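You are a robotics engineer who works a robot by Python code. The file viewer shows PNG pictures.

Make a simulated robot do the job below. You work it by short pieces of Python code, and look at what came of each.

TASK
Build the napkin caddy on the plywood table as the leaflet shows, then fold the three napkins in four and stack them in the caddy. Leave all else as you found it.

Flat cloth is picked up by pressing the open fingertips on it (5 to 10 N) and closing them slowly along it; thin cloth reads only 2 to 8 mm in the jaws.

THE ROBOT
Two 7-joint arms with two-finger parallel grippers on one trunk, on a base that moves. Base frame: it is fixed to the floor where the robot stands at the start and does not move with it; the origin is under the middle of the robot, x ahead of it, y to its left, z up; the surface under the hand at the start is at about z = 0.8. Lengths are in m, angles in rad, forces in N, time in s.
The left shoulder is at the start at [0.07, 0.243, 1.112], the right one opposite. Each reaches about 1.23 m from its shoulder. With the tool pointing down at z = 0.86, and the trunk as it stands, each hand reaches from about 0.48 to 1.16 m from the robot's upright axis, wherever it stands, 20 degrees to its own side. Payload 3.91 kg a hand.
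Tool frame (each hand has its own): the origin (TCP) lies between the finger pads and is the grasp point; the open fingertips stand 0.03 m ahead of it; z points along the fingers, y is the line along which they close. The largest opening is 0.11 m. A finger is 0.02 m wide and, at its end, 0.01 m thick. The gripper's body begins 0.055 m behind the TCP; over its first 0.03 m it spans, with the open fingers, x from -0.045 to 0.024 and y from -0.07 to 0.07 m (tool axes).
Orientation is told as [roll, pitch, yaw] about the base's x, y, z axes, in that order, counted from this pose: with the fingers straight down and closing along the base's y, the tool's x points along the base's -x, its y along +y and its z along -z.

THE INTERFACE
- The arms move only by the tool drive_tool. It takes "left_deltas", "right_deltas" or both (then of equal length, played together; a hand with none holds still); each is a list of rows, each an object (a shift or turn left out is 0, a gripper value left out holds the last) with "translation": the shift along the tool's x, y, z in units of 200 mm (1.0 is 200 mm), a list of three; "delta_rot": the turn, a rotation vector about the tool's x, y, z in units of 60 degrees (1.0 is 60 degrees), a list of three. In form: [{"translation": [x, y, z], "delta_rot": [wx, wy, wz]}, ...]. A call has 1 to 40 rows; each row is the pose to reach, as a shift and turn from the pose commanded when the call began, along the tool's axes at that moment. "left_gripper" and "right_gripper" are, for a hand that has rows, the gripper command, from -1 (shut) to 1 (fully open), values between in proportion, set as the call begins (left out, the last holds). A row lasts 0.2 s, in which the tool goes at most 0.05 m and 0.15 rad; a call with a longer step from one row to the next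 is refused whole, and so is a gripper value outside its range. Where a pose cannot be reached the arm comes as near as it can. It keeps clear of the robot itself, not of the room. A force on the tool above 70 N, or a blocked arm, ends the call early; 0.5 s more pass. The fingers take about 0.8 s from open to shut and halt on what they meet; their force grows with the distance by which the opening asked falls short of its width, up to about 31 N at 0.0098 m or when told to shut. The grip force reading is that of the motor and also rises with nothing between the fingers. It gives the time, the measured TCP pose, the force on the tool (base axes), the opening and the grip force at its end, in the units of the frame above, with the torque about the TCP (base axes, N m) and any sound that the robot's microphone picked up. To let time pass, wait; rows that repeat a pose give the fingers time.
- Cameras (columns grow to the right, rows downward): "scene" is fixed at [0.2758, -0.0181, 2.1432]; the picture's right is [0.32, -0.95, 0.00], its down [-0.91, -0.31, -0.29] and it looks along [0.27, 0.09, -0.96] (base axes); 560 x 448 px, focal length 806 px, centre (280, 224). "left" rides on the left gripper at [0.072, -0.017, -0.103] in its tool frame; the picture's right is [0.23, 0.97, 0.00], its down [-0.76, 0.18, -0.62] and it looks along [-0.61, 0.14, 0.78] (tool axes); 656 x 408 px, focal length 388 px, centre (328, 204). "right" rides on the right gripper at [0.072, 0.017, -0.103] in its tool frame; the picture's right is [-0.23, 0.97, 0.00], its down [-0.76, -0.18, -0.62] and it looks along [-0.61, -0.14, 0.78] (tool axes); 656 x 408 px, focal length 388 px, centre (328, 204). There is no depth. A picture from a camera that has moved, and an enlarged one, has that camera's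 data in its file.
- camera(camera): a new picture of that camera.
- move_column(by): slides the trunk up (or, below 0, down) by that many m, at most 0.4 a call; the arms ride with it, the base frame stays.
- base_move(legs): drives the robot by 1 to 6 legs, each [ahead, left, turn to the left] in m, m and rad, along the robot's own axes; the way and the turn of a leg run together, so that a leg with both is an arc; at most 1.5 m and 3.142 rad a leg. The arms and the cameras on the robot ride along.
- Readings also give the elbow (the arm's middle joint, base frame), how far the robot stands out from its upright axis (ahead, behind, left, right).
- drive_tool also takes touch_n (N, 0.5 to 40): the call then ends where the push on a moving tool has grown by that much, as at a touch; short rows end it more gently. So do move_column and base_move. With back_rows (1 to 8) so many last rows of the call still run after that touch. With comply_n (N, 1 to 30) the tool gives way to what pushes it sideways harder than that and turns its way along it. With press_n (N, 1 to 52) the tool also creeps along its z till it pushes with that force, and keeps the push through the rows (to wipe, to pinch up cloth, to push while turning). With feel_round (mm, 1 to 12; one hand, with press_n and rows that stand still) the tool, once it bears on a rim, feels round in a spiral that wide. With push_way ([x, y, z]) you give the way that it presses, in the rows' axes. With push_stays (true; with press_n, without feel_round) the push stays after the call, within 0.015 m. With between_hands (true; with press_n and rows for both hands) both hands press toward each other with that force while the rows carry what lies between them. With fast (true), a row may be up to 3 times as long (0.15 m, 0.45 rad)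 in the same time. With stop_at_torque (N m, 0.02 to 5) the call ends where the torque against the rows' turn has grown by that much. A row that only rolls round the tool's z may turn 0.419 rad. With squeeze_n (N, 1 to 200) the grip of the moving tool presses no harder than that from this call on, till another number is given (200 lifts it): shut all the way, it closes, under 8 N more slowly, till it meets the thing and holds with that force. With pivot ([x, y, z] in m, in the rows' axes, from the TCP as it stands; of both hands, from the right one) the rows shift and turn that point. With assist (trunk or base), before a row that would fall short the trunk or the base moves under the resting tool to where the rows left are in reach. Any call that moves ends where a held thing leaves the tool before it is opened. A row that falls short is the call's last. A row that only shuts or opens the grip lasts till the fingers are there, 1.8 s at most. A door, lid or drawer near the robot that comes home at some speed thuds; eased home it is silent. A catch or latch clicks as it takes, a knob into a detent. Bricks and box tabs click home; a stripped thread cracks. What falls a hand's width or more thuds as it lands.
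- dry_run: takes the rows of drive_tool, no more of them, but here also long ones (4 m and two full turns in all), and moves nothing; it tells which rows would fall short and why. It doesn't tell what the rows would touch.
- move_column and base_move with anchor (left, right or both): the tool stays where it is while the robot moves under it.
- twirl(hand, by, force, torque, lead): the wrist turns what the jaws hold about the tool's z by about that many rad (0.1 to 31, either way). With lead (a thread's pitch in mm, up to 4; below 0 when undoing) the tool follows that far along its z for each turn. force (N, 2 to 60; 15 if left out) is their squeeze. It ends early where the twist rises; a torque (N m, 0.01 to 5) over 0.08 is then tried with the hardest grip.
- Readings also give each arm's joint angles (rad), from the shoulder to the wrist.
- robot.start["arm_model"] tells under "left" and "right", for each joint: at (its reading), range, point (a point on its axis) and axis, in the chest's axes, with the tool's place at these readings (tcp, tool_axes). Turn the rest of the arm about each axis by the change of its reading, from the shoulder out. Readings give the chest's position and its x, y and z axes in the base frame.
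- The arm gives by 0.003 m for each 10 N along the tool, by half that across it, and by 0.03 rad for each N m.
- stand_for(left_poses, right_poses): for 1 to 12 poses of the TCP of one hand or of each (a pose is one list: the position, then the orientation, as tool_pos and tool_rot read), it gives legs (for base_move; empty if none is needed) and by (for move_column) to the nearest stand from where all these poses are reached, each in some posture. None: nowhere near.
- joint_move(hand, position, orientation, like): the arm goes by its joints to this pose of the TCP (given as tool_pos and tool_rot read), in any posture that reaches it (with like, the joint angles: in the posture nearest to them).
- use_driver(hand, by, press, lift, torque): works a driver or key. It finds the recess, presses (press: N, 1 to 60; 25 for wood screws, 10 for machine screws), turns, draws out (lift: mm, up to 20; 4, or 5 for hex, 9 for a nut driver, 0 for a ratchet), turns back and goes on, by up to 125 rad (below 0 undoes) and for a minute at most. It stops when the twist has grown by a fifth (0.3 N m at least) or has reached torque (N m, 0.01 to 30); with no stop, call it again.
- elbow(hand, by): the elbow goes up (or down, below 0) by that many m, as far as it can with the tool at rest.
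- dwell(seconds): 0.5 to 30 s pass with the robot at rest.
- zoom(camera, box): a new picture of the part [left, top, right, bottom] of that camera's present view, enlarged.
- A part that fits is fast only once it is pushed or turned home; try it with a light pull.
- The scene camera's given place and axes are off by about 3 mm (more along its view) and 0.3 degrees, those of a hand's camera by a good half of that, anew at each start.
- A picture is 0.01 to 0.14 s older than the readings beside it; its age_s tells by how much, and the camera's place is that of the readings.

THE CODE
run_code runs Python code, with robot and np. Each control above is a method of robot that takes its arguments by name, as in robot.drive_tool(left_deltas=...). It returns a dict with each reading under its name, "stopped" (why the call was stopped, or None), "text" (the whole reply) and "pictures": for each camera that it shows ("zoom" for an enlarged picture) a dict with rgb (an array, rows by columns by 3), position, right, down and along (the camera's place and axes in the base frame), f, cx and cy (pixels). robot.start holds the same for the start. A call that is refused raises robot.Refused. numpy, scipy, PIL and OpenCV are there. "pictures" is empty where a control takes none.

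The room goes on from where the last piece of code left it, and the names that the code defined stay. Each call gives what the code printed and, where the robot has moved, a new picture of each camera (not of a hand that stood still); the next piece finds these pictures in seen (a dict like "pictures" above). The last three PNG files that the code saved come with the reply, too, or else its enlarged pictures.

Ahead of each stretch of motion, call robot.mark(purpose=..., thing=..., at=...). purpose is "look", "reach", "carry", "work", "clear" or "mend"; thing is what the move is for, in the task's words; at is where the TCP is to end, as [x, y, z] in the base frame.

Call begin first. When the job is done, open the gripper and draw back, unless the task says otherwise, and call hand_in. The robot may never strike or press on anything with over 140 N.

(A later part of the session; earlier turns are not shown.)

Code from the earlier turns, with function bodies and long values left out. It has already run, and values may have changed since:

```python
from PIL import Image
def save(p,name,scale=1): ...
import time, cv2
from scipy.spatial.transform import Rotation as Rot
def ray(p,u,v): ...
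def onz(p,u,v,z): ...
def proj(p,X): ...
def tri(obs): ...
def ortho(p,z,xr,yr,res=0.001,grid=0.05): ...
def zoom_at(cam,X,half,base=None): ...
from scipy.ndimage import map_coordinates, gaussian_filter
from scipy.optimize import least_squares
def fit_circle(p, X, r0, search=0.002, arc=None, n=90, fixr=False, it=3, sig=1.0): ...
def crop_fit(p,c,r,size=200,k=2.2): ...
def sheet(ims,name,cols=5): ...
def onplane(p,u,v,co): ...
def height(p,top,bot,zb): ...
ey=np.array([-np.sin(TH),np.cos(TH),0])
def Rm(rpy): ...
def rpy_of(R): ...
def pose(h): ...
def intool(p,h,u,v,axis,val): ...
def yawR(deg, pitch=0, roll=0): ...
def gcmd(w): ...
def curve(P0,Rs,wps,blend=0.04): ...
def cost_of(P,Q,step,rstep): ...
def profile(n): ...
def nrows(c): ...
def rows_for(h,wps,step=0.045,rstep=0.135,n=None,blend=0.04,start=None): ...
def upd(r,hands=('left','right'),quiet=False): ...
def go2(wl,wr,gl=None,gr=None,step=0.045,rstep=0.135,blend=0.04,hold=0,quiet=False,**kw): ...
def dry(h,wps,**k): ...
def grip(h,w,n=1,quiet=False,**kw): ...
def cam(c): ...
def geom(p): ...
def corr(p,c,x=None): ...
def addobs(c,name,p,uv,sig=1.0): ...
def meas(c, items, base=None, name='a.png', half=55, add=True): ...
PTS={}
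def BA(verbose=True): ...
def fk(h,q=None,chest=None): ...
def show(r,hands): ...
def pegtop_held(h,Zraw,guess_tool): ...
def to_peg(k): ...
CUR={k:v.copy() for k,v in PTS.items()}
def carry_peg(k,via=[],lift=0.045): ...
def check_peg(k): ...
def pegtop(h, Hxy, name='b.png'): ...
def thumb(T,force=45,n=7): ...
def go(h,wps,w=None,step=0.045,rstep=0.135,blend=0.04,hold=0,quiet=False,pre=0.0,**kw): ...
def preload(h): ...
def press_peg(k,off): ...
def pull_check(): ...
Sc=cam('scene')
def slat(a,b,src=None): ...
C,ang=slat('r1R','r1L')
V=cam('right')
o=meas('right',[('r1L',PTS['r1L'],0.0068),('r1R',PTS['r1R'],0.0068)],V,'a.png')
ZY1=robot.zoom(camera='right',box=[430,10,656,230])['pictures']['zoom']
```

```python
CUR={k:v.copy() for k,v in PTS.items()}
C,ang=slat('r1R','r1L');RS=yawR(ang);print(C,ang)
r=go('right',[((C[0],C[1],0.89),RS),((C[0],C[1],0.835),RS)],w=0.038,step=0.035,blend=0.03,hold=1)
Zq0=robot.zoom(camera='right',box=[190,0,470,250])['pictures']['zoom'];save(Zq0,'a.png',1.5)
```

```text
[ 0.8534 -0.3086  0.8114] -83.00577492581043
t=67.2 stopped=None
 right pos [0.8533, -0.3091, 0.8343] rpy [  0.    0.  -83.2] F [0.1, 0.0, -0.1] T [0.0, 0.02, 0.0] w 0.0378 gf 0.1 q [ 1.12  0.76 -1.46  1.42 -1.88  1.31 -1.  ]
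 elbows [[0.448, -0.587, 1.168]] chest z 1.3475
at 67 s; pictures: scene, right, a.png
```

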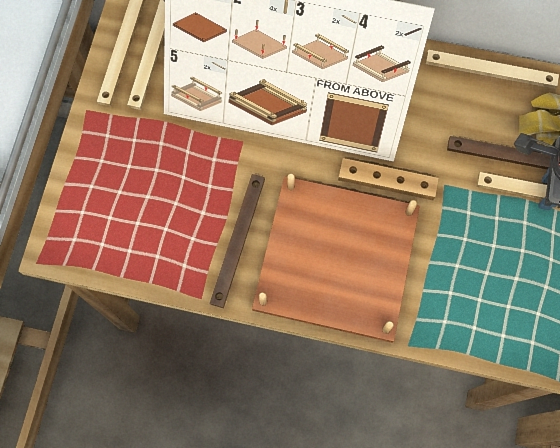

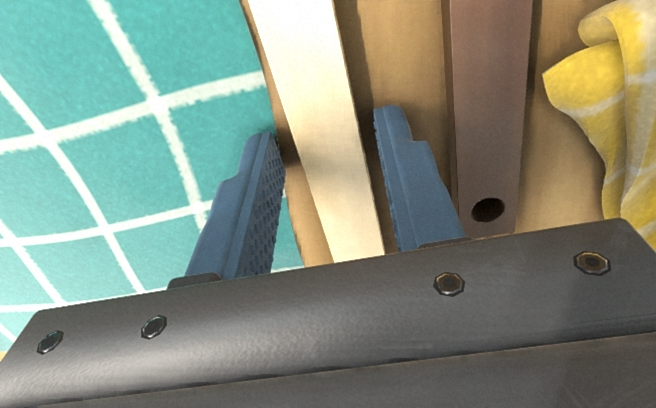

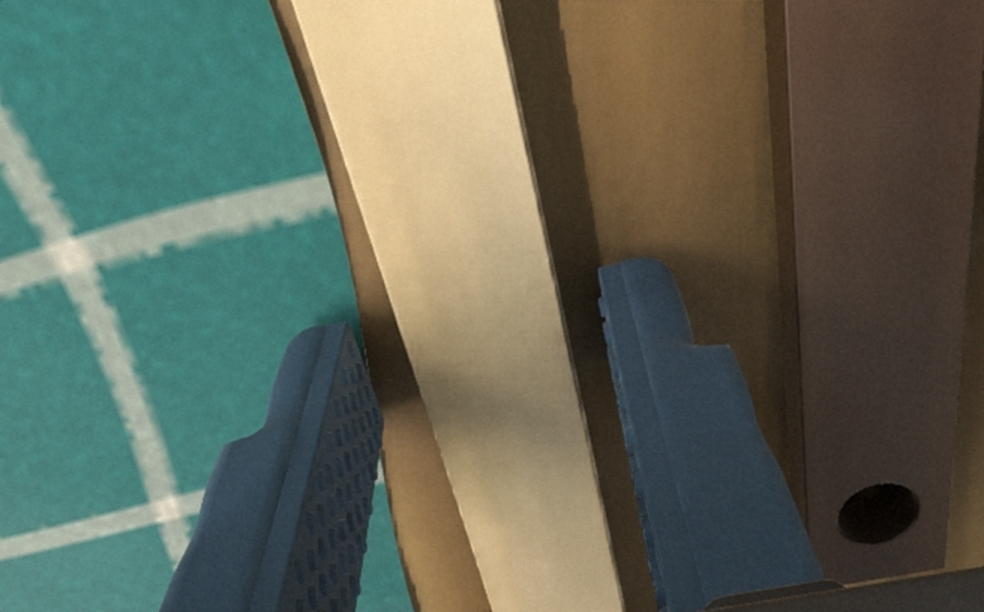

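```python
robot.mark(purpose='reach',thing='light slat',at=list(pose('right')[0]))
r=grip('right',0)
o=meas('scene',[('r1L',PTS['r1L'],0.0068)],None,'b.png',add=False)
Pn,Rn=pose('right');print('hole in tool',Rn.T@(o['r1L']-Pn))
HOLD=Rn.T@(C-Pn);HOLD[1]=0;print(HOLD)
T,tang=slat('TFR','TFL',CUR);RP=yawR(tang);print(T,tang)
def hover(T,RP,HOLD,gap=0.003): return np.array([T[0],T[1],0.866+gap+0.0098])-RP@HOLD
A=hover(T,RP,HOLD)
robot.mark(purpose='carry',thing='light slat onto the far pegs',at=[A[0],A[1],0.85])
r=go('right',[((Pn[0],Pn[1],0.92),Rn),((A[0],A[1],0.92),RP),(A,RP)],step=0.035,blend=0.03,hold=1)
Sc=cam('scene');Za=zoom_at('scene',CUR['TFL'],46,corr(Sc,'scene'));Zb=zoom_at('scene',CUR['TFR'],46,corr(Sc,'scene'))
Image.fromarray(np.hstack([Za['rgb'],Zb['rgb']])).save('a.png')
```

```text
t=67.7 stopped=None
 right pos [0.8535, -0.3088, 0.8348] rpy [ -0.1  -0.1 -83.2] F [0.2, 0.0, -0.1] T [0.05, 0.03, 0.0] w 0.0228 gf 31.1 q [ 1.12  0.76 -1.46  1.42 -1.88  1.31 -1.  ]
 extra {'left_mean force': [-0.23, 0.02, -0.45], 'right_mean force': [0.08, -0.05, -0.06]}
 elbows [[0.448, -0.586, 1.168]] chest z 1.3474
r1L [ 0.8398 -0.2054  0.8114] d 13.60 e 0.060
hole in tool [ 0.1043 -0.0013  0.0232]
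[0.0002 0.     0.0234]
[0.7272 0.0124 0.866 ] -84.08893034227216
t=71.0 stopped=None
 right pos [0.7256, 0.0115, 0.9022] rpy [  0.2   0.3 -83.7] F [-0.1, -0.1, -0.9] T [0.01, -0.01, 0.0] w 0.0228 gf 30.4 q [ 1.15  0.47 -1.5   1.72 -1.97  1.5  -0.43]
 elbows [[0.526, -0.454, 1.147]] chest z 1.3485
at 71 s; pictures: scene, right, b.png, a.png
```

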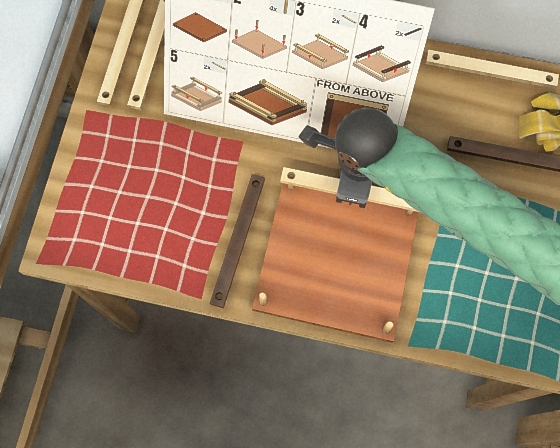

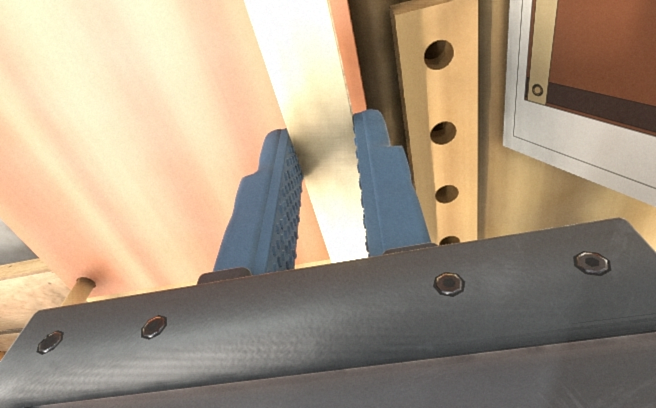

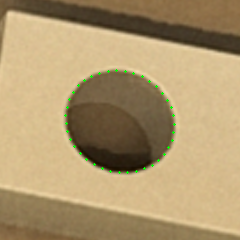

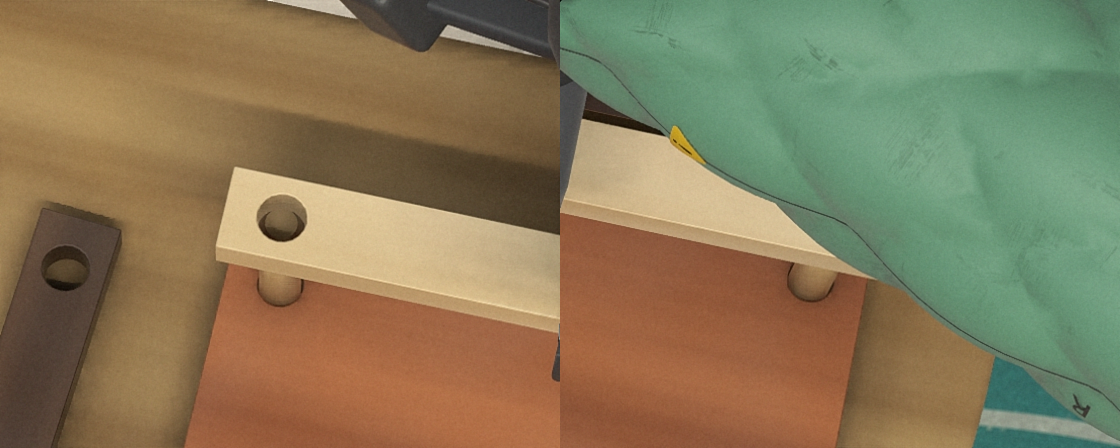

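```python
def fit_edge(p,A,B,search=0.002,n=40,sig=1.0):
    img=gaussian_filter(p['rgb'].astype(float),(sig,sig,0));A=np.array(A);B=np.array(B);d=(B-A)/np.linalg.norm(B-A);nn=np.array([-d[1],d[0],0])
    t=np.linspace(0,1,n);s=np.linspace(-search,search,81)
    P=A+t[:,None,None]*(B-A)+s[None,:,None]*nn;uv=proj(p,P)
    val=np.stack([map_coordinates(img[...,i],[uv[...,1]-0.5,uv[...,0]-0.5],order=1,mode='nearest') for i in range(3)],-1)
    g=np.linalg.norm(np.gradient(val,axis=1),axis=-1);j=g.argmax(1);off=s[j]
    sol=least_squares(lambda q:(q[0]+(q[1]-q[0])*t-off)*1000,[np.median(off)]*2,loss='cauchy',f_scale=0.1)
    return A+sol.x[0]*nn,B+sol.x[1]*nn,np.median(np.abs(sol.fun))
def overlay(p,name,circles=(),lines=(),scale=2):
    im=np.ascontiguousarray(cv2.resize(p['rgb'],None,fx=scale,fy=scale,interpolation=cv2.INTER_CUBIC));th=np.linspace(0,2*np.pi,36)
    for c,r_,col in circles:
        for q in proj(p,np.stack([c[0]+r_*np.cos(th),c[1]+r_*np.sin(th),np.full(36,c[2])],-1))*scale: cv2.circle(im,(int(q[0]),int(q[1])),1,col,-1)
    for A,B,col in lines:
        for q in proj(p,np.linspace(A,B,30))*scale: cv2.circle(im,(int(q[0]),int(q[1])),1,col,-1)
    if name: Image.fromarray(im).save(name)
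    return im
Pn,Rn=pose('right');Za_=corr(Za,'scene');Zb_=corr(Zb,'scene')
HL=Pn+Rn@(HOLD+[0.104,0,0]);HR=Pn+Rn@(HOLD+[-0.104,0,0]);print('pred',HL,HR)
c,rr,e,_=fit_circle(Za_,HL,0.0068,0.0015);print('hole',c,rr*2,e,'peg',CUR['TFL'])
# the slat's near top edge, seen at both ends
ed=lambda s,y,z=0:Pn+Rn@(HOLD+[s,y,z])
a1,b1,e1=fit_edge(Za_,ed(0.115,-0.012),ed(0.05,-0.012),0.0015);a2,b2,e2=fit_edge(Zb_,ed(-0.04,-0.012),ed(-0.09,-0.012),0.0015)
for q in (a1,b1,a2,b2): print(Rn.T@(q-Pn))
print(e1,e2)
ia=overlay(Za_,None,[(c,rr,(0,255,0)),(CUR['TFL'],0.0045,(255,0,0))],[(a1,b1,(0,0,255))],1.3);ib=overlay(Zb_,None,[(HR,0.0068,(0,255,0)),(CUR['TFR'],0.0045,(255,0,0))],[(a2,b2,(0,0,255))],1.3)
Image.fromarray(np.hstack([ia,ib])).save('a.png')
```

```text
pred [0.7142 0.1152 0.8793] [ 0.737  -0.0915  0.8782]
hole [0.7134 0.1151 0.8793] 0.013693786267349206 0.056174297279079584 peg [0.7164 0.1162 0.866 ]
[ 0.1152 -0.0129  0.0234]
[ 0.0502 -0.0128  0.0234]
[-0.0398 -0.0128  0.0234]
[-0.0898 -0.0127  0.0234]
0.031861506761755545 0.04443057411854001
at 71 s; pictures: a.png
```

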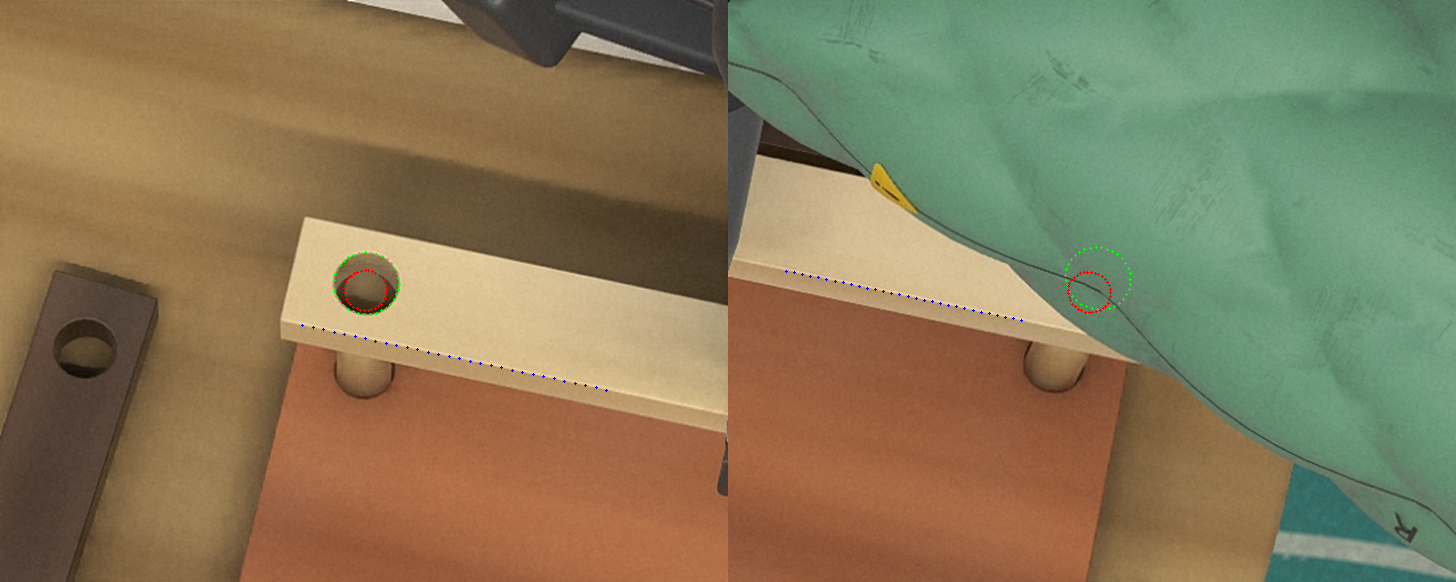

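```python
HOLD=np.array([0.0002,-0.0008,0.0234])
def misalign(h,T0,T1,HOLD):
    Pn,Rn=pose(h);a=Pn+Rn@(HOLD+[0.104,0,0]);b=Pn+Rn@(HOLD+[-0.104,0,0])
    if np.linalg.norm(a-T0)>np.linalg.norm(a-T1): T0,T1=T1,T0
    print('hole - peg (mm)',np.round((a-T0)*1000,1),np.round((b-T1)*1000,1));return max(np.linalg.norm((a-T0)[:2]),np.linalg.norm((b-T1)[:2]))
def lower_slat(h,k0,k1,T,RP,HOLD,zseat):
    A=hover(T,RP,HOLD,0.002)
    if misalign(h,CUR[k0],CUR[k1],HOLD)>0.0012:
        go(h,[(A,RP)],hold=1,quiet=True)
    if misalign(h,CUR[k0],CUR[k1],HOLD)>0.002: print('not aligned');return
    B=np.array([A[0],A[1],zseat+0.0098+HOLD[2]-0.003])
    robot.mark(purpose='work',thing='slat down over the pegs',at=list(B))
    r=go(h,[(A-[0,0,0.002],RP),(B,RP)],step=0.005,blend=0.001,touch_n=6)
    print('slat bottom at',pose(h)[0][2]-HOLD[2]-0.0098,'seat',zseat);misalign(h,CUR[k0],CUR[k1],HOLD)
lower_slat('right','TFL','TFR',T,RP,HOLD,0.8171)
```

```text
hole - peg (mm) [-3.  -1.1 13.3] [-1.7 -0.3 12.3]
hole - peg (mm) [ 0.2  0.1 11.5] [-0.4  0.7 12.5]
t=74.6 stopped=stopped in row 13 (right hand): the force on the tool changed by as much as was asked; the commanded pose now lies on the row's line, as far along as the tool got
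 right pos [0.7284, 0.012, 0.8526] rpy [  0.    0.1 -84. ] F [-1.4, 0.0, 1.3] T [0.03, 0.02, 0.05] w 0.0228 gf 31.1 q [ 1.11  0.45 -1.53  1.66 -2.01  1.44 -0.44]
 extra {'stopped in row 13 (right hand)': "the force on the tool changed by as much as was asked; the commanded pose now lies on the row's line, as far along as the tool got"}
 elbows [[0.52, -0.445, 1.126]] chest z 1.3484
slat bottom at 0.8194 seat 0.8171
hole - peg (mm) [  0.3  -0.6 -36.6] [  0.5   0.1 -37. ]
at 75 s; pictures: scene, right
```

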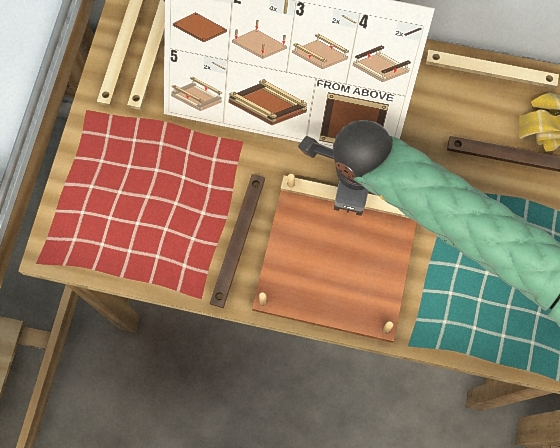

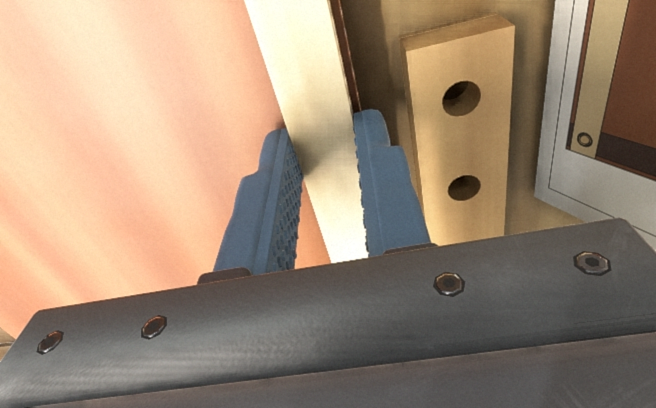

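```python
r=upd(robot.drive_tool(right_deltas=[{}]*6,press_n=20),['right'])
print('slat bottom at',pose('right')[0][2]-HOLD[2]-0.0098)
Sc=cam('scene');Za=zoom_at('scene',CUR['TFL']-[0,0,0.03],46,corr(Sc,'scene'));save(Za,'a.png',2)
save(robot.zoom(camera='right',box=[240,60,420,200])['pictures']['zoom'],'b.png',1.4)
```

```text
t=76.0 stopped=None
 right pos [0.7284, 0.012, 0.8525] rpy [  0.2   0.2 -84.1] F [-1.7, -0.5, 19.5] T [-0.1, -0.03, 0.06] w 0.0228 gf 30.8 q [ 1.11  0.45 -1.53  1.66 -2.01  1.44 -0.45]
 extra {'left_mean force': [0.0, 0.05, -0.17], 'right_mean force': [-0.85, -0.8, 16.28]}
 elbows [[0.52, -0.444, 1.125]] chest z 1.3486
slat bottom at 0.8193
at 76 s; pictures: scene, a.png, b.png
```

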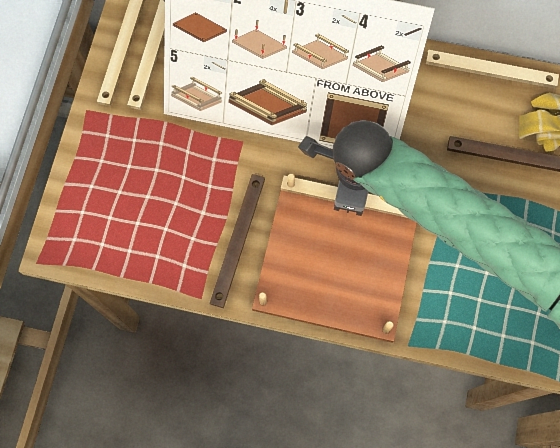

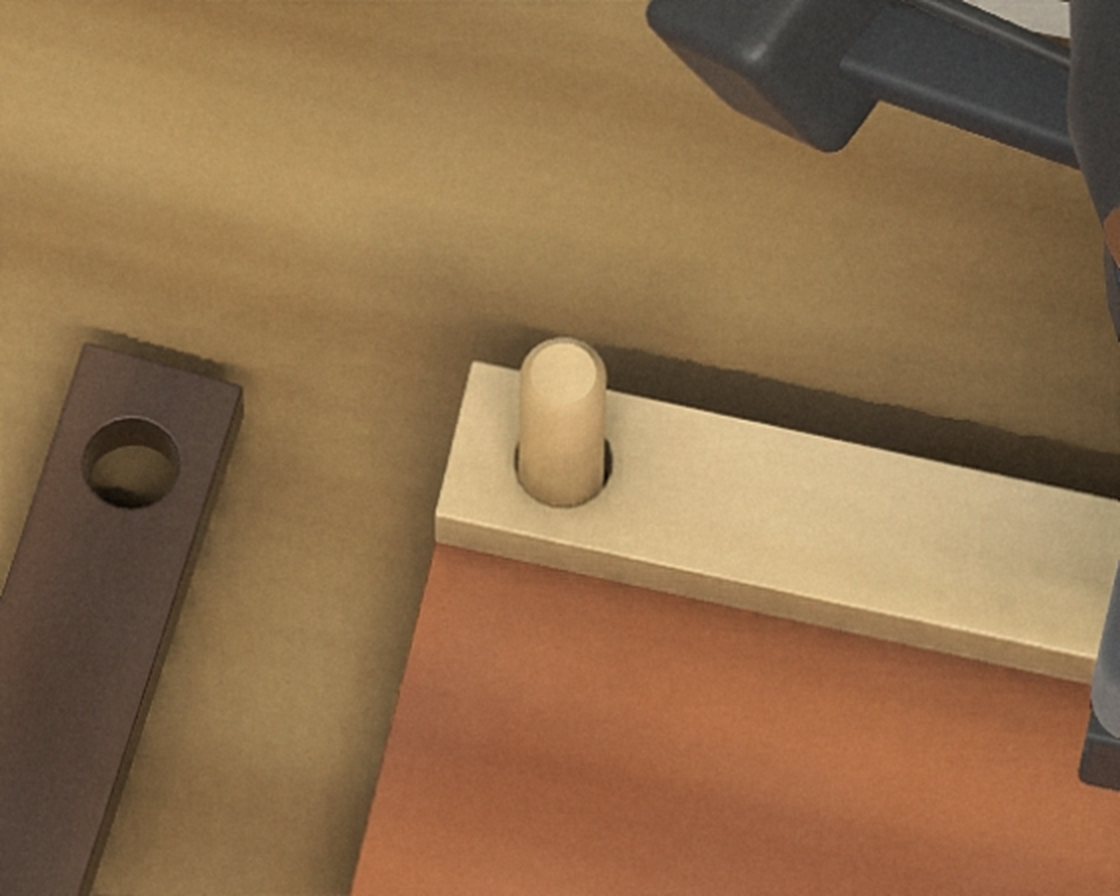

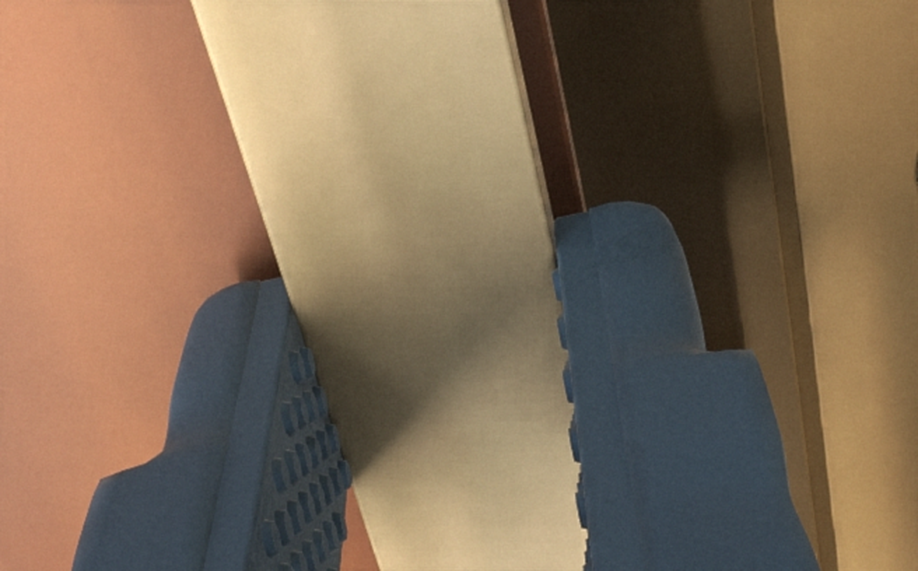

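```python
def edges_in_tool(Zraw,h,zt,x0=0.02,x1=0.035,ys=(-0.0128,0.0112),search=0.0016):
    Z=corr(Zraw,h);B=np.stack([Zraw['right'],Zraw['down'],Zraw['along']],1)
    return Z
Pn,Rn=pose('right');Zn=corr(robot.zoom(camera='right',box=[190,0,470,250])['pictures']['zoom'],'right');Z0=corr(Zq0,'right')
def width_at(Z,Pc,Rn,z):
    out=[]
    for y in (-0.012,0.012):
        A=Pc+Rn@[0.02,y-0.0005,0];B=Pc+Rn@[0.042,y-0.0005,0];A[2]=B[2]=z
        a,b,e=fit_edge(Z,A,B,0.0014,sig=1.0);out.append((Rn.T@((a+b)/2-Pc))[1])
    return np.round(np.array(out)*1000,2),round((out[1]-out[0])*1000,2)
print('on table',width_at(Z0,np.array([0.8533,-0.3091,0.8343]),yawR(-83.2),0.8114))
for z in (0.827,0.828,0.829,0.830): print('now',z,width_at(Zn,Pn,Rn,z))
o=meas('right',[('TNR',CUR['TNR']*[1,1,0]+[0,0,0.8171],0.0066,dict(arc=(0.3,2.6),fixr=True))],None,'b.png',add=False)
Za_=corr(Za,'scene')
print('slat side',height(Za_,(437/2,515/2),(436/2,542/2),0.8171))
print('base left edge',[onz(Za_,u/2,v/2,0.8171)@ey for u,v in [(434,550),(353,895)]],'slat corner',onz(Za_,436/2,542/2,0.8171)@ey)
save(robot.zoom(camera='scene',box=[262,160,322,208])['pictures']['zoom'],'a.png',2)
```

```text
on table (array([-11.98,  11.76]), np.float64(23.74))
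now 0.827 (array([-13.72,  11.19]), np.float64(24.91))
now 0.828 (array([-13.48,  11.24]), np.float64(24.72))
now 0.829 (array([-13.25,  11.29]), np.float64(24.54))
now 0.83 (array([-13.02,  11.32]), np.float64(24.34))
TNR [ 0.5338 -0.1138  0.8171] d 13.20 e 0.063
slat side (np.float64(0.011762539312788589), array([0.7035, 0.1301, 0.8171]))
base left edge [np.float64(0.05253062209290403), np.float64(0.05238984435048415)] slat corner 0.05251701471113834
at 76 s; pictures: b.png, a.png
```

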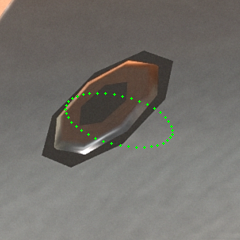

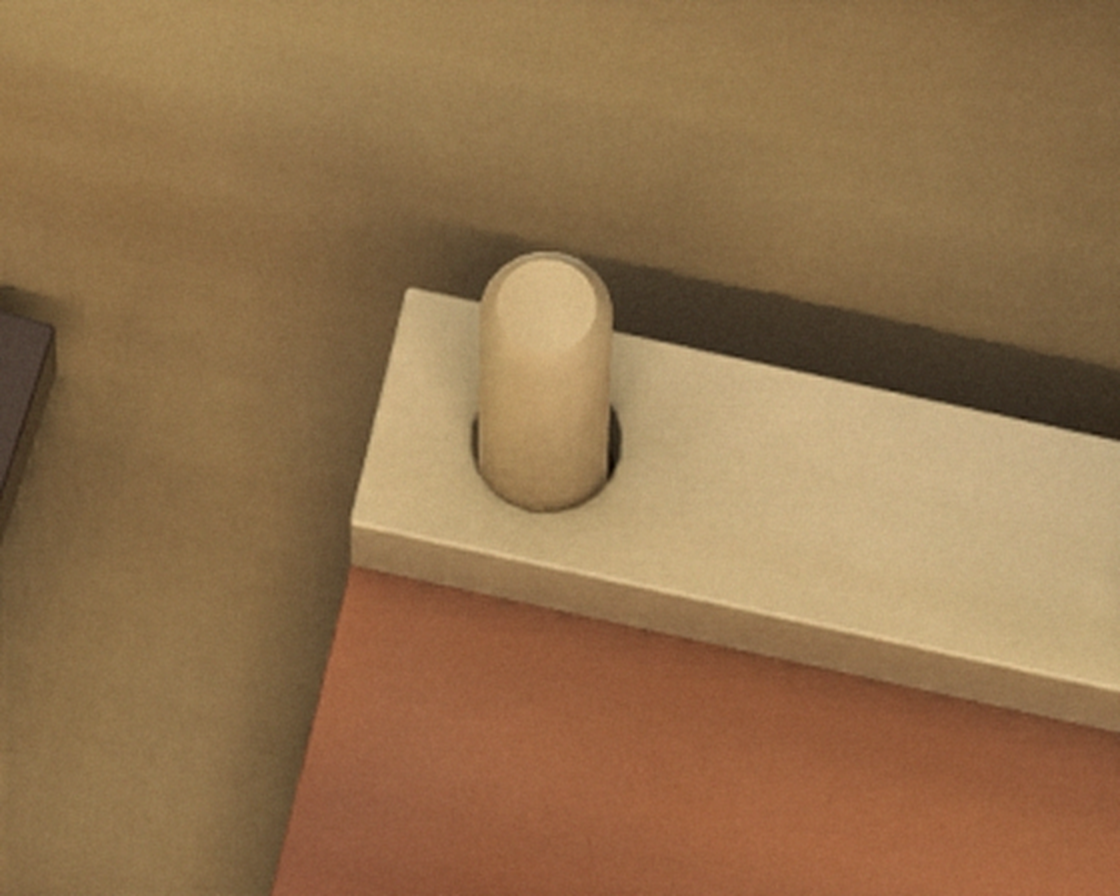

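```python
TS=0.012;ZTAB=0.7994
C2,ang2=slat('r2R','r2L');RS2=Rot.from_rotvec(-ey*np.radians(8)).as_matrix()@yawR(ang2);print(C2,ang2,RS2[:,2])
tip=np.array([C2[0],C2[1],ZTAB+0.0056]);G2=tip-0.03*RS2[:,2]-RS2@[0,-0.0008,0];print(G2)
Pn,Rn=pose('right')
wp=[((Pn[0],Pn[1],0.925),Rn),((0.76,-0.19,0.95),Rn),(G2-0.075*RS2[:,2]+[-0.02,-0.005,0],RS2)]
dry('right',wp+[(G2,RS2)])
robot.mark(purpose='clear',thing='light slat',at=[Pn[0],Pn[1],0.925])
go('right',[(Pn,Rn)],pre=preload('right'),quiet=True)
grip('right',0.036,quiet=True)
robot.mark(purpose='reach',thing='light slat',at=list(G2))
r=go('right',wp,step=0.042,blend=0.04)
```

```text
[ 1.054  -0.1577  0.8114] -83.13609790116742 [ 0.1383  0.0152 -0.9903]
[ 1.0506 -0.158   0.8348]
every row is in reach
t=80.8 stopped=None
 right pos [1.0212, -0.1644, 0.9066] rpy [  7.7  -0.1 -83.1] F [-0.1, 0.1, -0.4] T [-0.03, 0.0, 0.0] w 0.0358 gf 0.0 q [ 1.24  0.4  -1.42  1.   -1.91  1.3  -1.08]
 elbows [[0.557, -0.419, 1.189]] chest z 1.3484
at 81 s; pictures: scene, right
```

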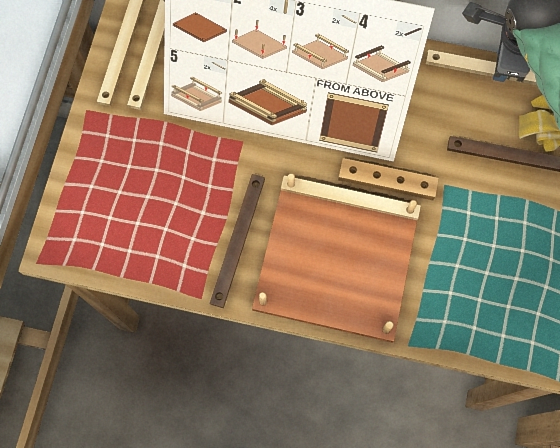

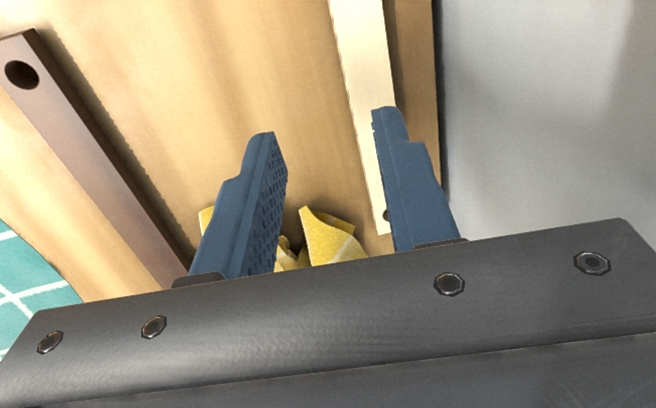

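```python
V=cam('right');o=meas('right',[('d2L',PTS['d2L'],0.0068)],V,'a.png',add=False);print(o['d2L']-PTS['d2L'])
Zr_=robot.zoom(camera='right',box=[290,0,500,250])['pictures']['zoom'];Z=corr(Zr_,'right')
u=(PTS['r2R']-PTS['r2L']);u/=np.linalg.norm(u);nrm=np.array([-u[1],u[0],0])
L=[]
for s in (-0.012,0.012):
    a,b,e=fit_edge(Z,C2+nrm*s-u*0.035,C2+nrm*s-u*0.0,0.0025);print((a-C2)@nrm,(b-C2)@nrm,e);L.append((a,b,(0,0,255)))
Cb=C2.copy();Cb[2]=ZTAB
a,b,e=fit_edge(Z,Cb+nrm*0.039-u*0.035,Cb+nrm*0.039+u*0.01,0.004);print('table edge',(a-C2)@nrm,(b-C2)@nrm);L.append((a,b,(255,0,0)))
overlay(Z,'b.png',[],L,1.6);
```

```text
d2L [ 0.8893 -0.1377  0.8114] d 14.17 e 0.031
[-0.0005  0.      0.    ]
-0.011956731819510728 -0.01211897241503887 0.12287010699685572
0.012012435130191125 0.011996672269357762 0.06351043980073184
table edge 0.040437571019312044 0.03950627510230691
at 81 s; pictures: a.png, b.png
```

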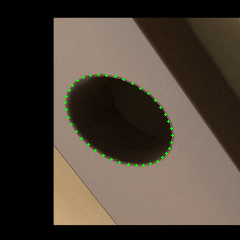

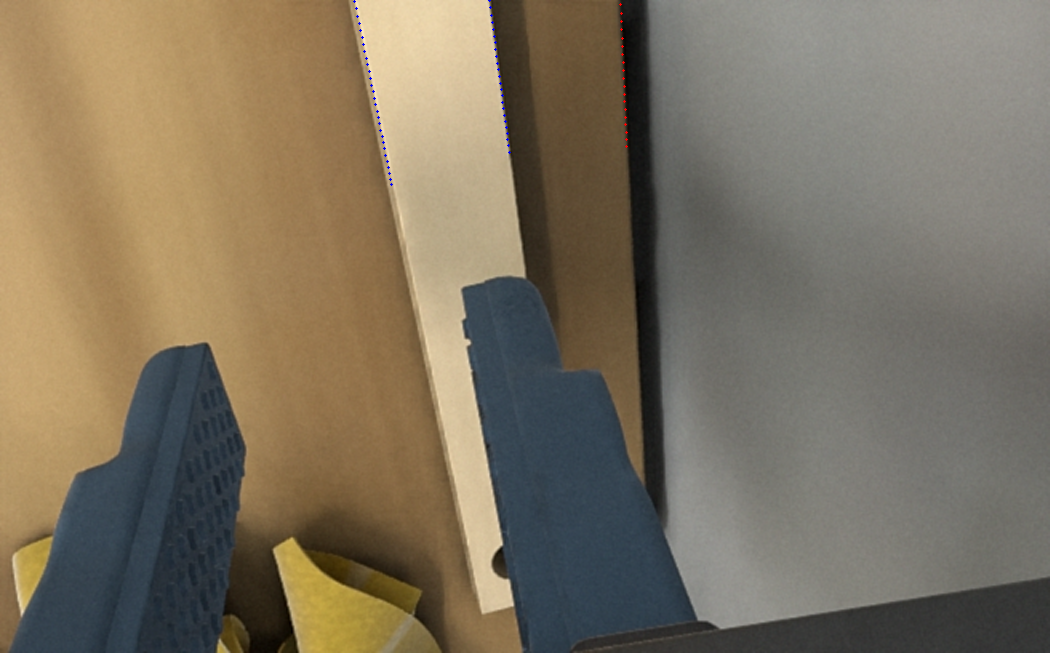

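```python
r=go('right',[(G2-0.04*RS2[:,2],RS2),(G2,RS2)],step=0.006,blend=0.02,touch_n=5)
save(robot.zoom(camera='right',box=[190,0,470,250])['pictures']['zoom'],'a.png',1.4)
```

```text
t=84.7 stopped=None
 right pos [1.0506, -0.1566, 0.835] rpy [  8.2  -0.1 -83. ] F [0.3, -0.1, -0.5] T [0.0, 0.05, 0.0] w 0.0358 gf 0.1 q [ 1.2   0.27 -1.43  0.74 -1.9   1.19 -1.2 ]
 elbows [[0.566, -0.3521, 1.162]] chest z 1.3484
at 85 s; pictures: scene, right, a.png
```

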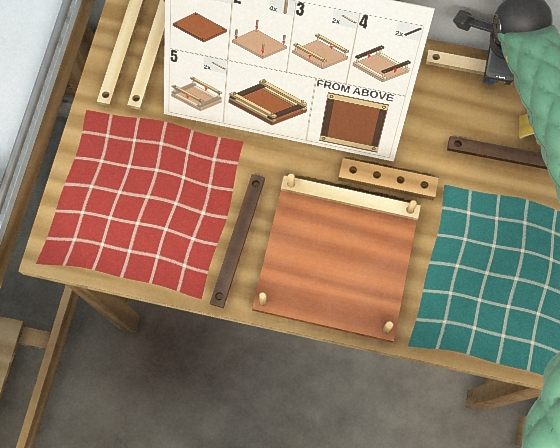

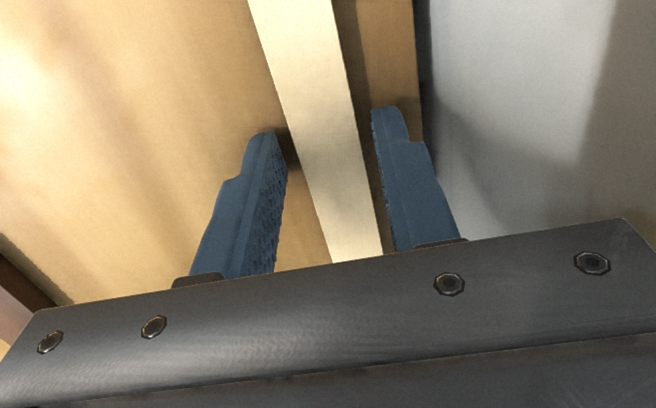

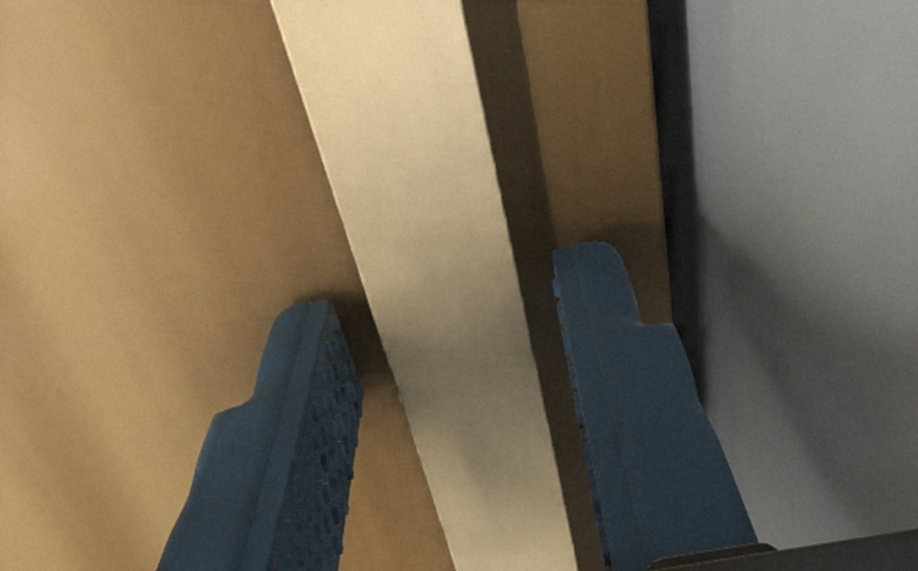

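```python
r=grip('right',0)
Pn,Rn=pose('right')
o=meas('scene',[('r2L',PTS['r2L']+[0,0,0.0016],0.0068)],None,'b.png',add=False);print('hole in tool',Rn.T@(o['r2L']-Pn))
HOLD=np.array([(Rn.T@(o['r2L']-Pn))[0]-0.104,-0.0008,0.0220]);print(HOLD)
Sc=cam('scene')
o=meas('scene',[(k,CUR[k],0.0045,dict(search=0.0014)) for k in ('TFL','TFR','TNL','TNR')],Sc,'b.png',add=False);CUR.update(o)
T,tang=slat('TNR','TNL',CUR);RP=yawR(tang)
def hover(T,RP,HOLD,gap=0.003): return np.array([T[0],T[1],0.866+gap+TS])-RP@HOLD
A=hover(T,RP,HOLD,0.0035)
robot.mark(purpose='carry',thing='light slat onto the near pegs',at=[A[0],A[1],0.851])
wp=[(Pn-0.095*Rn[:,2],Rn),((0.82,-0.19,0.94),RP),((A[0],A[1],0.93),RP),(A,RP)]
dry('right',wp)
r=go('right',wp,step=0.04,blend=0.035,hold=1)
```

```text
t=85.4 stopped=None
 right pos [1.0508, -0.1569, 0.8347] rpy [  8.1  -0.1 -83. ] F [0.1, 0.1, -0.6] T [-0.05, 0.03, -0.02] w 0.0236 gf 30.9 q [ 1.2   0.27 -1.43  0.74 -1.9   1.19 -1.2 ]
 extra {'left_mean force': [-0.22, 0.06, -0.21], 'right_mean force': [0.16, -0.02, -0.52]}
 elbows [[0.567, -0.352, 1.162]] chest z 1.3484
r2L [ 1.0404 -0.0553  0.813 ] d 13.65 e 0.056
hole in tool [ 0.1022 -0.001   0.0216]
[-0.0018 -0.0008  0.022 ]
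TFL [0.7159 0.1159 0.866 ] d 11.86 e 0.054
TFR [ 0.7379 -0.0913  0.866 ] d 8.99 e 0.036
TNL [0.5091 0.0944 0.866 ] d 8.96 e 0.043
TNR [ 0.5307 -0.1126  0.866 ] d 9.02 e 0.036
every row is in reach
t=89.5 stopped=None
 right pos [0.5202, -0.0065, 0.9025] rpy [  0.3   0.2 -83.8] F [0.2, -0.1, -0.5] T [0.02, 0.03, 0.0] w 0.0236 gf 31.3 q [ 1.05  0.58 -1.57  2.16 -2.1   1.57 -0.1 ]
 elbows [[0.48, -0.509, 1.115]] chest z 1.3481
at 90 s; pictures: scene, right, b.png
```

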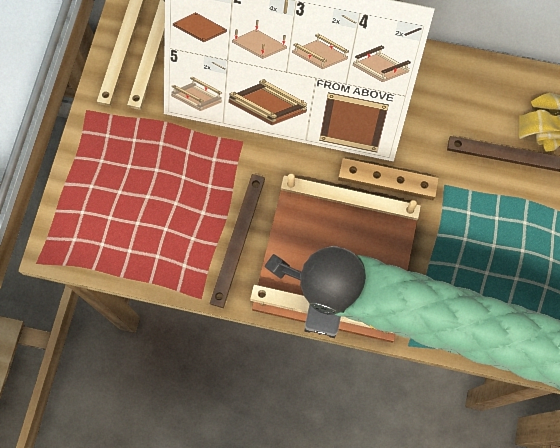

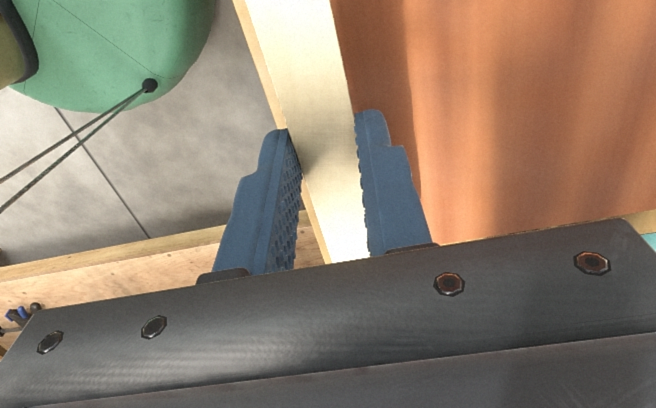

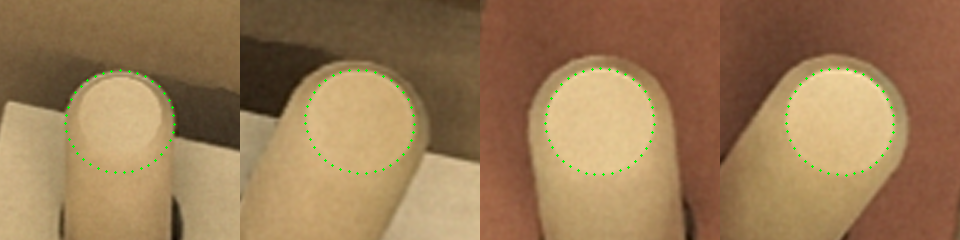

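```python
CUR['TFL']=PTS['TFL'].copy()
robot.mark(purpose='carry',thing='light slat onto the near pegs, elbow clear of the workbench',at=list(pose('right')[0]))
r=upd(robot.elbow(hand='right',by=0.09),['right'])
def check_slat(h,HOLD,ends=(1,),edge_spans=((0.115,0.06),),ey_=-0.012,name='a.png'):
    Pn,Rn=pose(h);Sc=corr(cam('scene'),'scene');ims=[];out={}
    pt=lambda s,y:Pn+Rn@(HOLD+[s,y,0])
    for s in (1,-1):
        Z=corr(zoom_at('scene',pt(0.085*s,0),46,Sc),'scene');cs=[];ls=[]
        if s in ends:
            c,rr,e,_=fit_circle(Z,pt(0.104*s,0),0.0068,0.0015);t=Rn.T@(c-Pn);out[s]=t;print('end',s,'hole in tool',t,'d %.2f e %.3f'%(rr*2000,e));cs.append((c,rr,(0,255,0)))
        for s0,s1 in edge_spans:
            if s0*s>0:
                a,b,e=fit_edge(Z,pt(s0,ey_),pt(s1,ey_),0.0015);print(' edge',Rn.T@(a-Pn),Rn.T@(b-Pn),round(e,3));ls.append((a,b,(0,0,255)))
        for k in ('TFL','TFR','TNL','TNR'): cs.append((CUR[k],0.0045,(255,0,0)))
        ims.append(overlay(Z,None,cs,ls,1.3))
    Image.fromarray(np.hstack(ims)).save(name);return out
out=check_slat('right',HOLD,(1,),((0.115,0.05),(-0.04,-0.08)))
```

```text
t=90.5 stopped=None
 right pos [0.5203, -0.0066, 0.9027] rpy [  0.3   0.1 -83.9] F [0.1, -0.1, -0.7] T [0.02, 0.02, 0.0] w 0.0236 gf 31.2 q [ 1.26  0.56 -1.79  2.16 -2.03  1.41 -0.01]
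 elbows [[0.52, -0.501, 1.193]] chest z 1.3474
end 1 hole in tool [ 0.1021 -0.0006  0.022 ] d 13.39 e 0.066
 edge [ 0.1132 -0.0122  0.022 ] [ 0.0482 -0.0122  0.022 ] 0.027
 edge [-0.0418 -0.0123  0.022 ] [-0.0818 -0.0122  0.022 ] 0.025
at 91 s; pictures: scene, a.png
```

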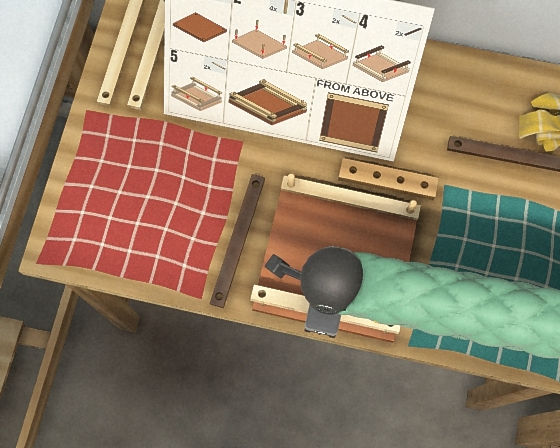

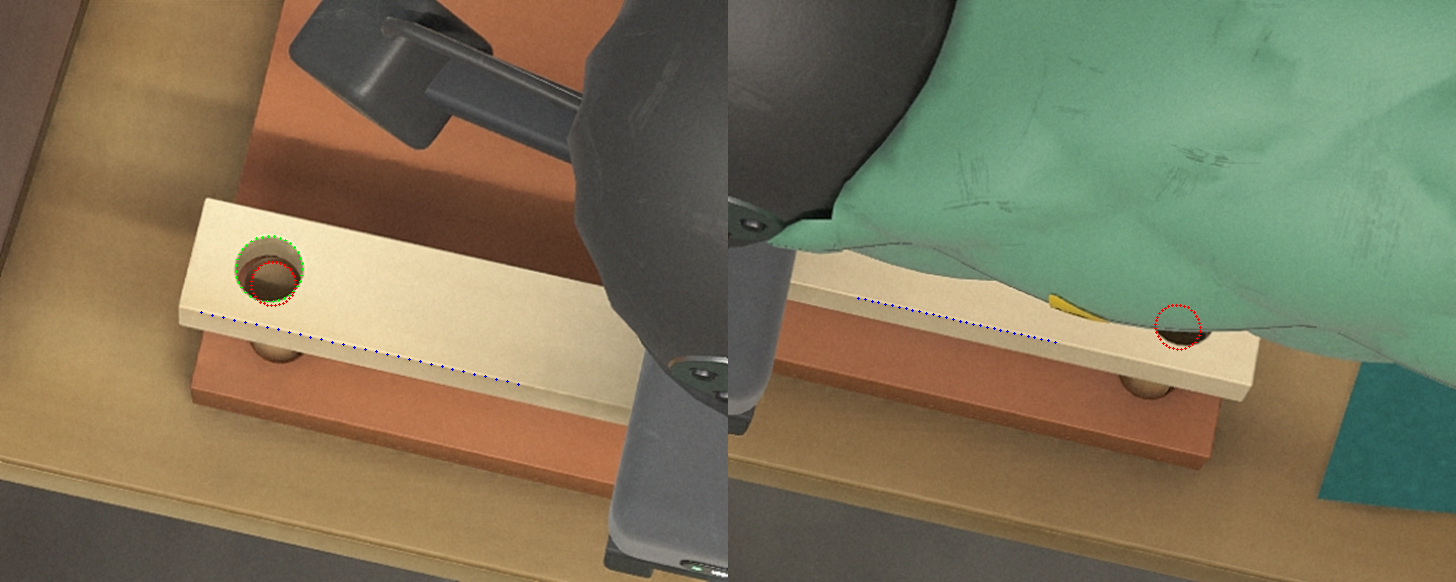

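```python
HOLD=np.array([-0.0019,-0.0003,0.022])
def lower_slat(h,k0,k1,T,RP,HOLD,zseat):
    A=hover(T,RP,HOLD,0.002)
    if misalign(h,CUR[k0],CUR[k1],HOLD)>0.0013:
        go(h,[(A,RP)],hold=1,quiet=True)
        if misalign(h,CUR[k0],CUR[k1],HOLD)>0.002: print('not aligned');return
    B=np.array([A[0],A[1],zseat+TS+HOLD[2]-0.005])
    robot.mark(purpose='work',thing='slat down over the pegs',at=list(B+[0,0,0.005]))
    r=go(h,[(A-[0,0,0.001],RP),(B,RP)],step=0.005,blend=0.001,touch_n=7)
    print('slat bottom at',pose(h)[0][2]-HOLD[2]-TS,'seat',zseat);misalign(h,CUR[k0],CUR[k1],HOLD)
lower_slat('right','TNL','TNR',T,RP,HOLD,0.8171)
Sc=corr(cam('scene'),'scene');save(zoom_at('scene',CUR['TNL']-[0,0.03,0.03],46,Sc),'a.png',1.6)
```

```text
hole - peg (mm) [ 0.1  0.5 14.9] [ 0.6  0.7 14.5]
t=93.7 stopped=stopped in row 13 (right hand): the force on the tool changed by as much as was asked; the commanded pose now lies on the row's line, as far along as the tool got
 right pos [0.5205, -0.0075, 0.8524] rpy [ -0.4   0.4 -84.3] F [-0.5, -0.2, 0.9] T [-0.04, 0.01, -0.02] w 0.0228 gf 30.2 q [ 1.2   0.56 -1.81  2.1  -2.08  1.36 -0.03]
 extra {'stopped in row 13 (right hand)': "the force on the tool changed by as much as was asked; the commanded pose now lies on the row's line, as far along as the tool got"}
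 elbows [[0.512, -0.498, 1.164]] chest z 1.3473
slat bottom at 0.8184 seat 0.8171
hole - peg (mm) [  0.8  -0.2 -34.9] [ -0.2  -0.2 -36.3]
at 94 s; pictures: scene, right, a.png
```

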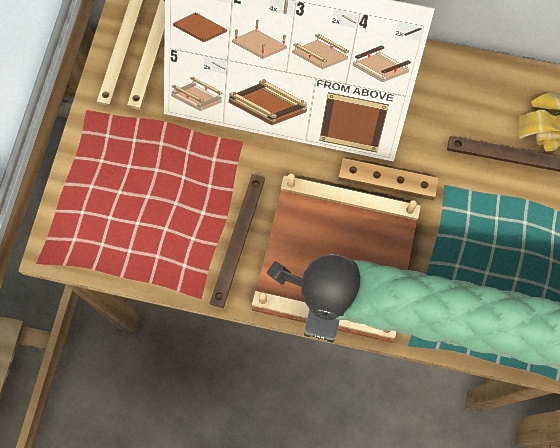

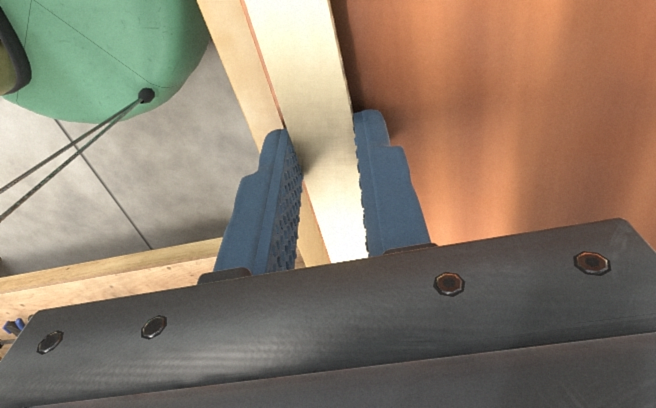

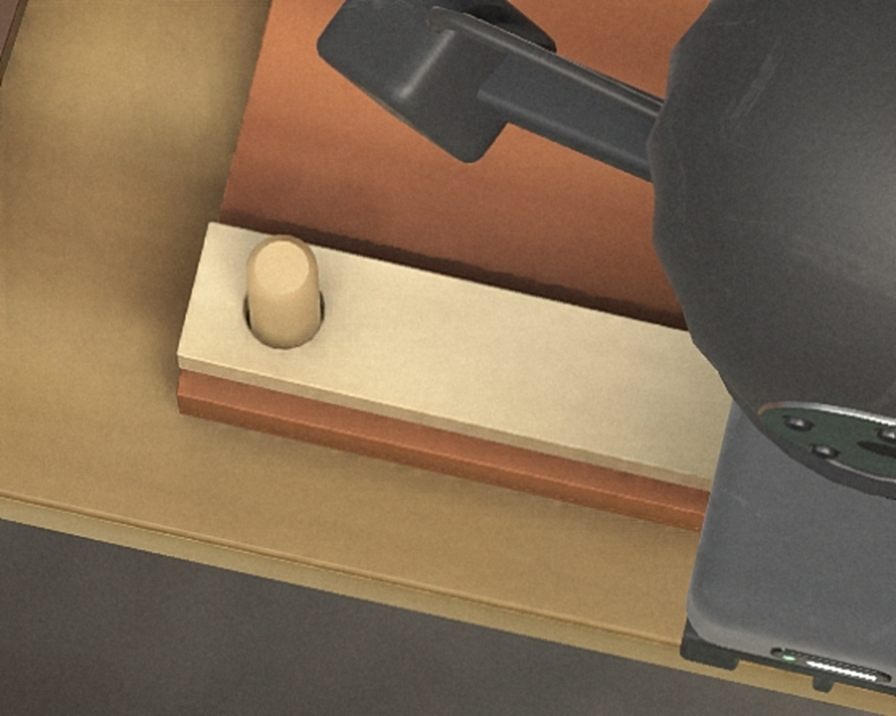

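```python
ZYs=robot.zoom(camera='scene',box=[468,80,560,160])['pictures']['zoom'];save(ZYs,'a.png',1.6)
Z1=corr(ZY1,'right');Z2=corr(ZYs,'scene')
for nm,uv in dict(a=(505,105),b=(690,41),c=(818,88),d=(448,298)).items():
    print(nm,[ (z,np.round(proj(Z2,onz(Z1,uv[0]/1.6,uv[1]/1.6,z))*1.6)) for z in (0.80,0.82,0.84,0.86)], onz(Z1,uv[0]/1.6,uv[1]/1.6,0.82))
```

```text
a [(0.8, array([533., 526.])), (0.82, array([522., 506.])), (0.84, array([510., 485.])), (0.86, array([498., 464.]))] [ 0.9334 -0.2338  0.82  ]
b [(0.8, array([536., 321.])), (0.82, array([524., 311.])), (0.84, array([512., 302.])), (0.86, array([500., 291.]))] [ 0.9741 -0.224   0.82  ]
c [(0.8, array([650., 194.])), (0.82, array([632., 191.])), (0.84, array([614., 188.])), (0.86, array([596., 185.]))] [ 1.0065 -0.238   0.82  ]
d [(0.8, array([776., 648.])), (0.82, array([752., 622.])), (0.84, array([727., 594.])), (0.86, array([701., 566.]))] [ 0.9243 -0.2824  0.82  ]
at 94 s; pictures: a.png
```

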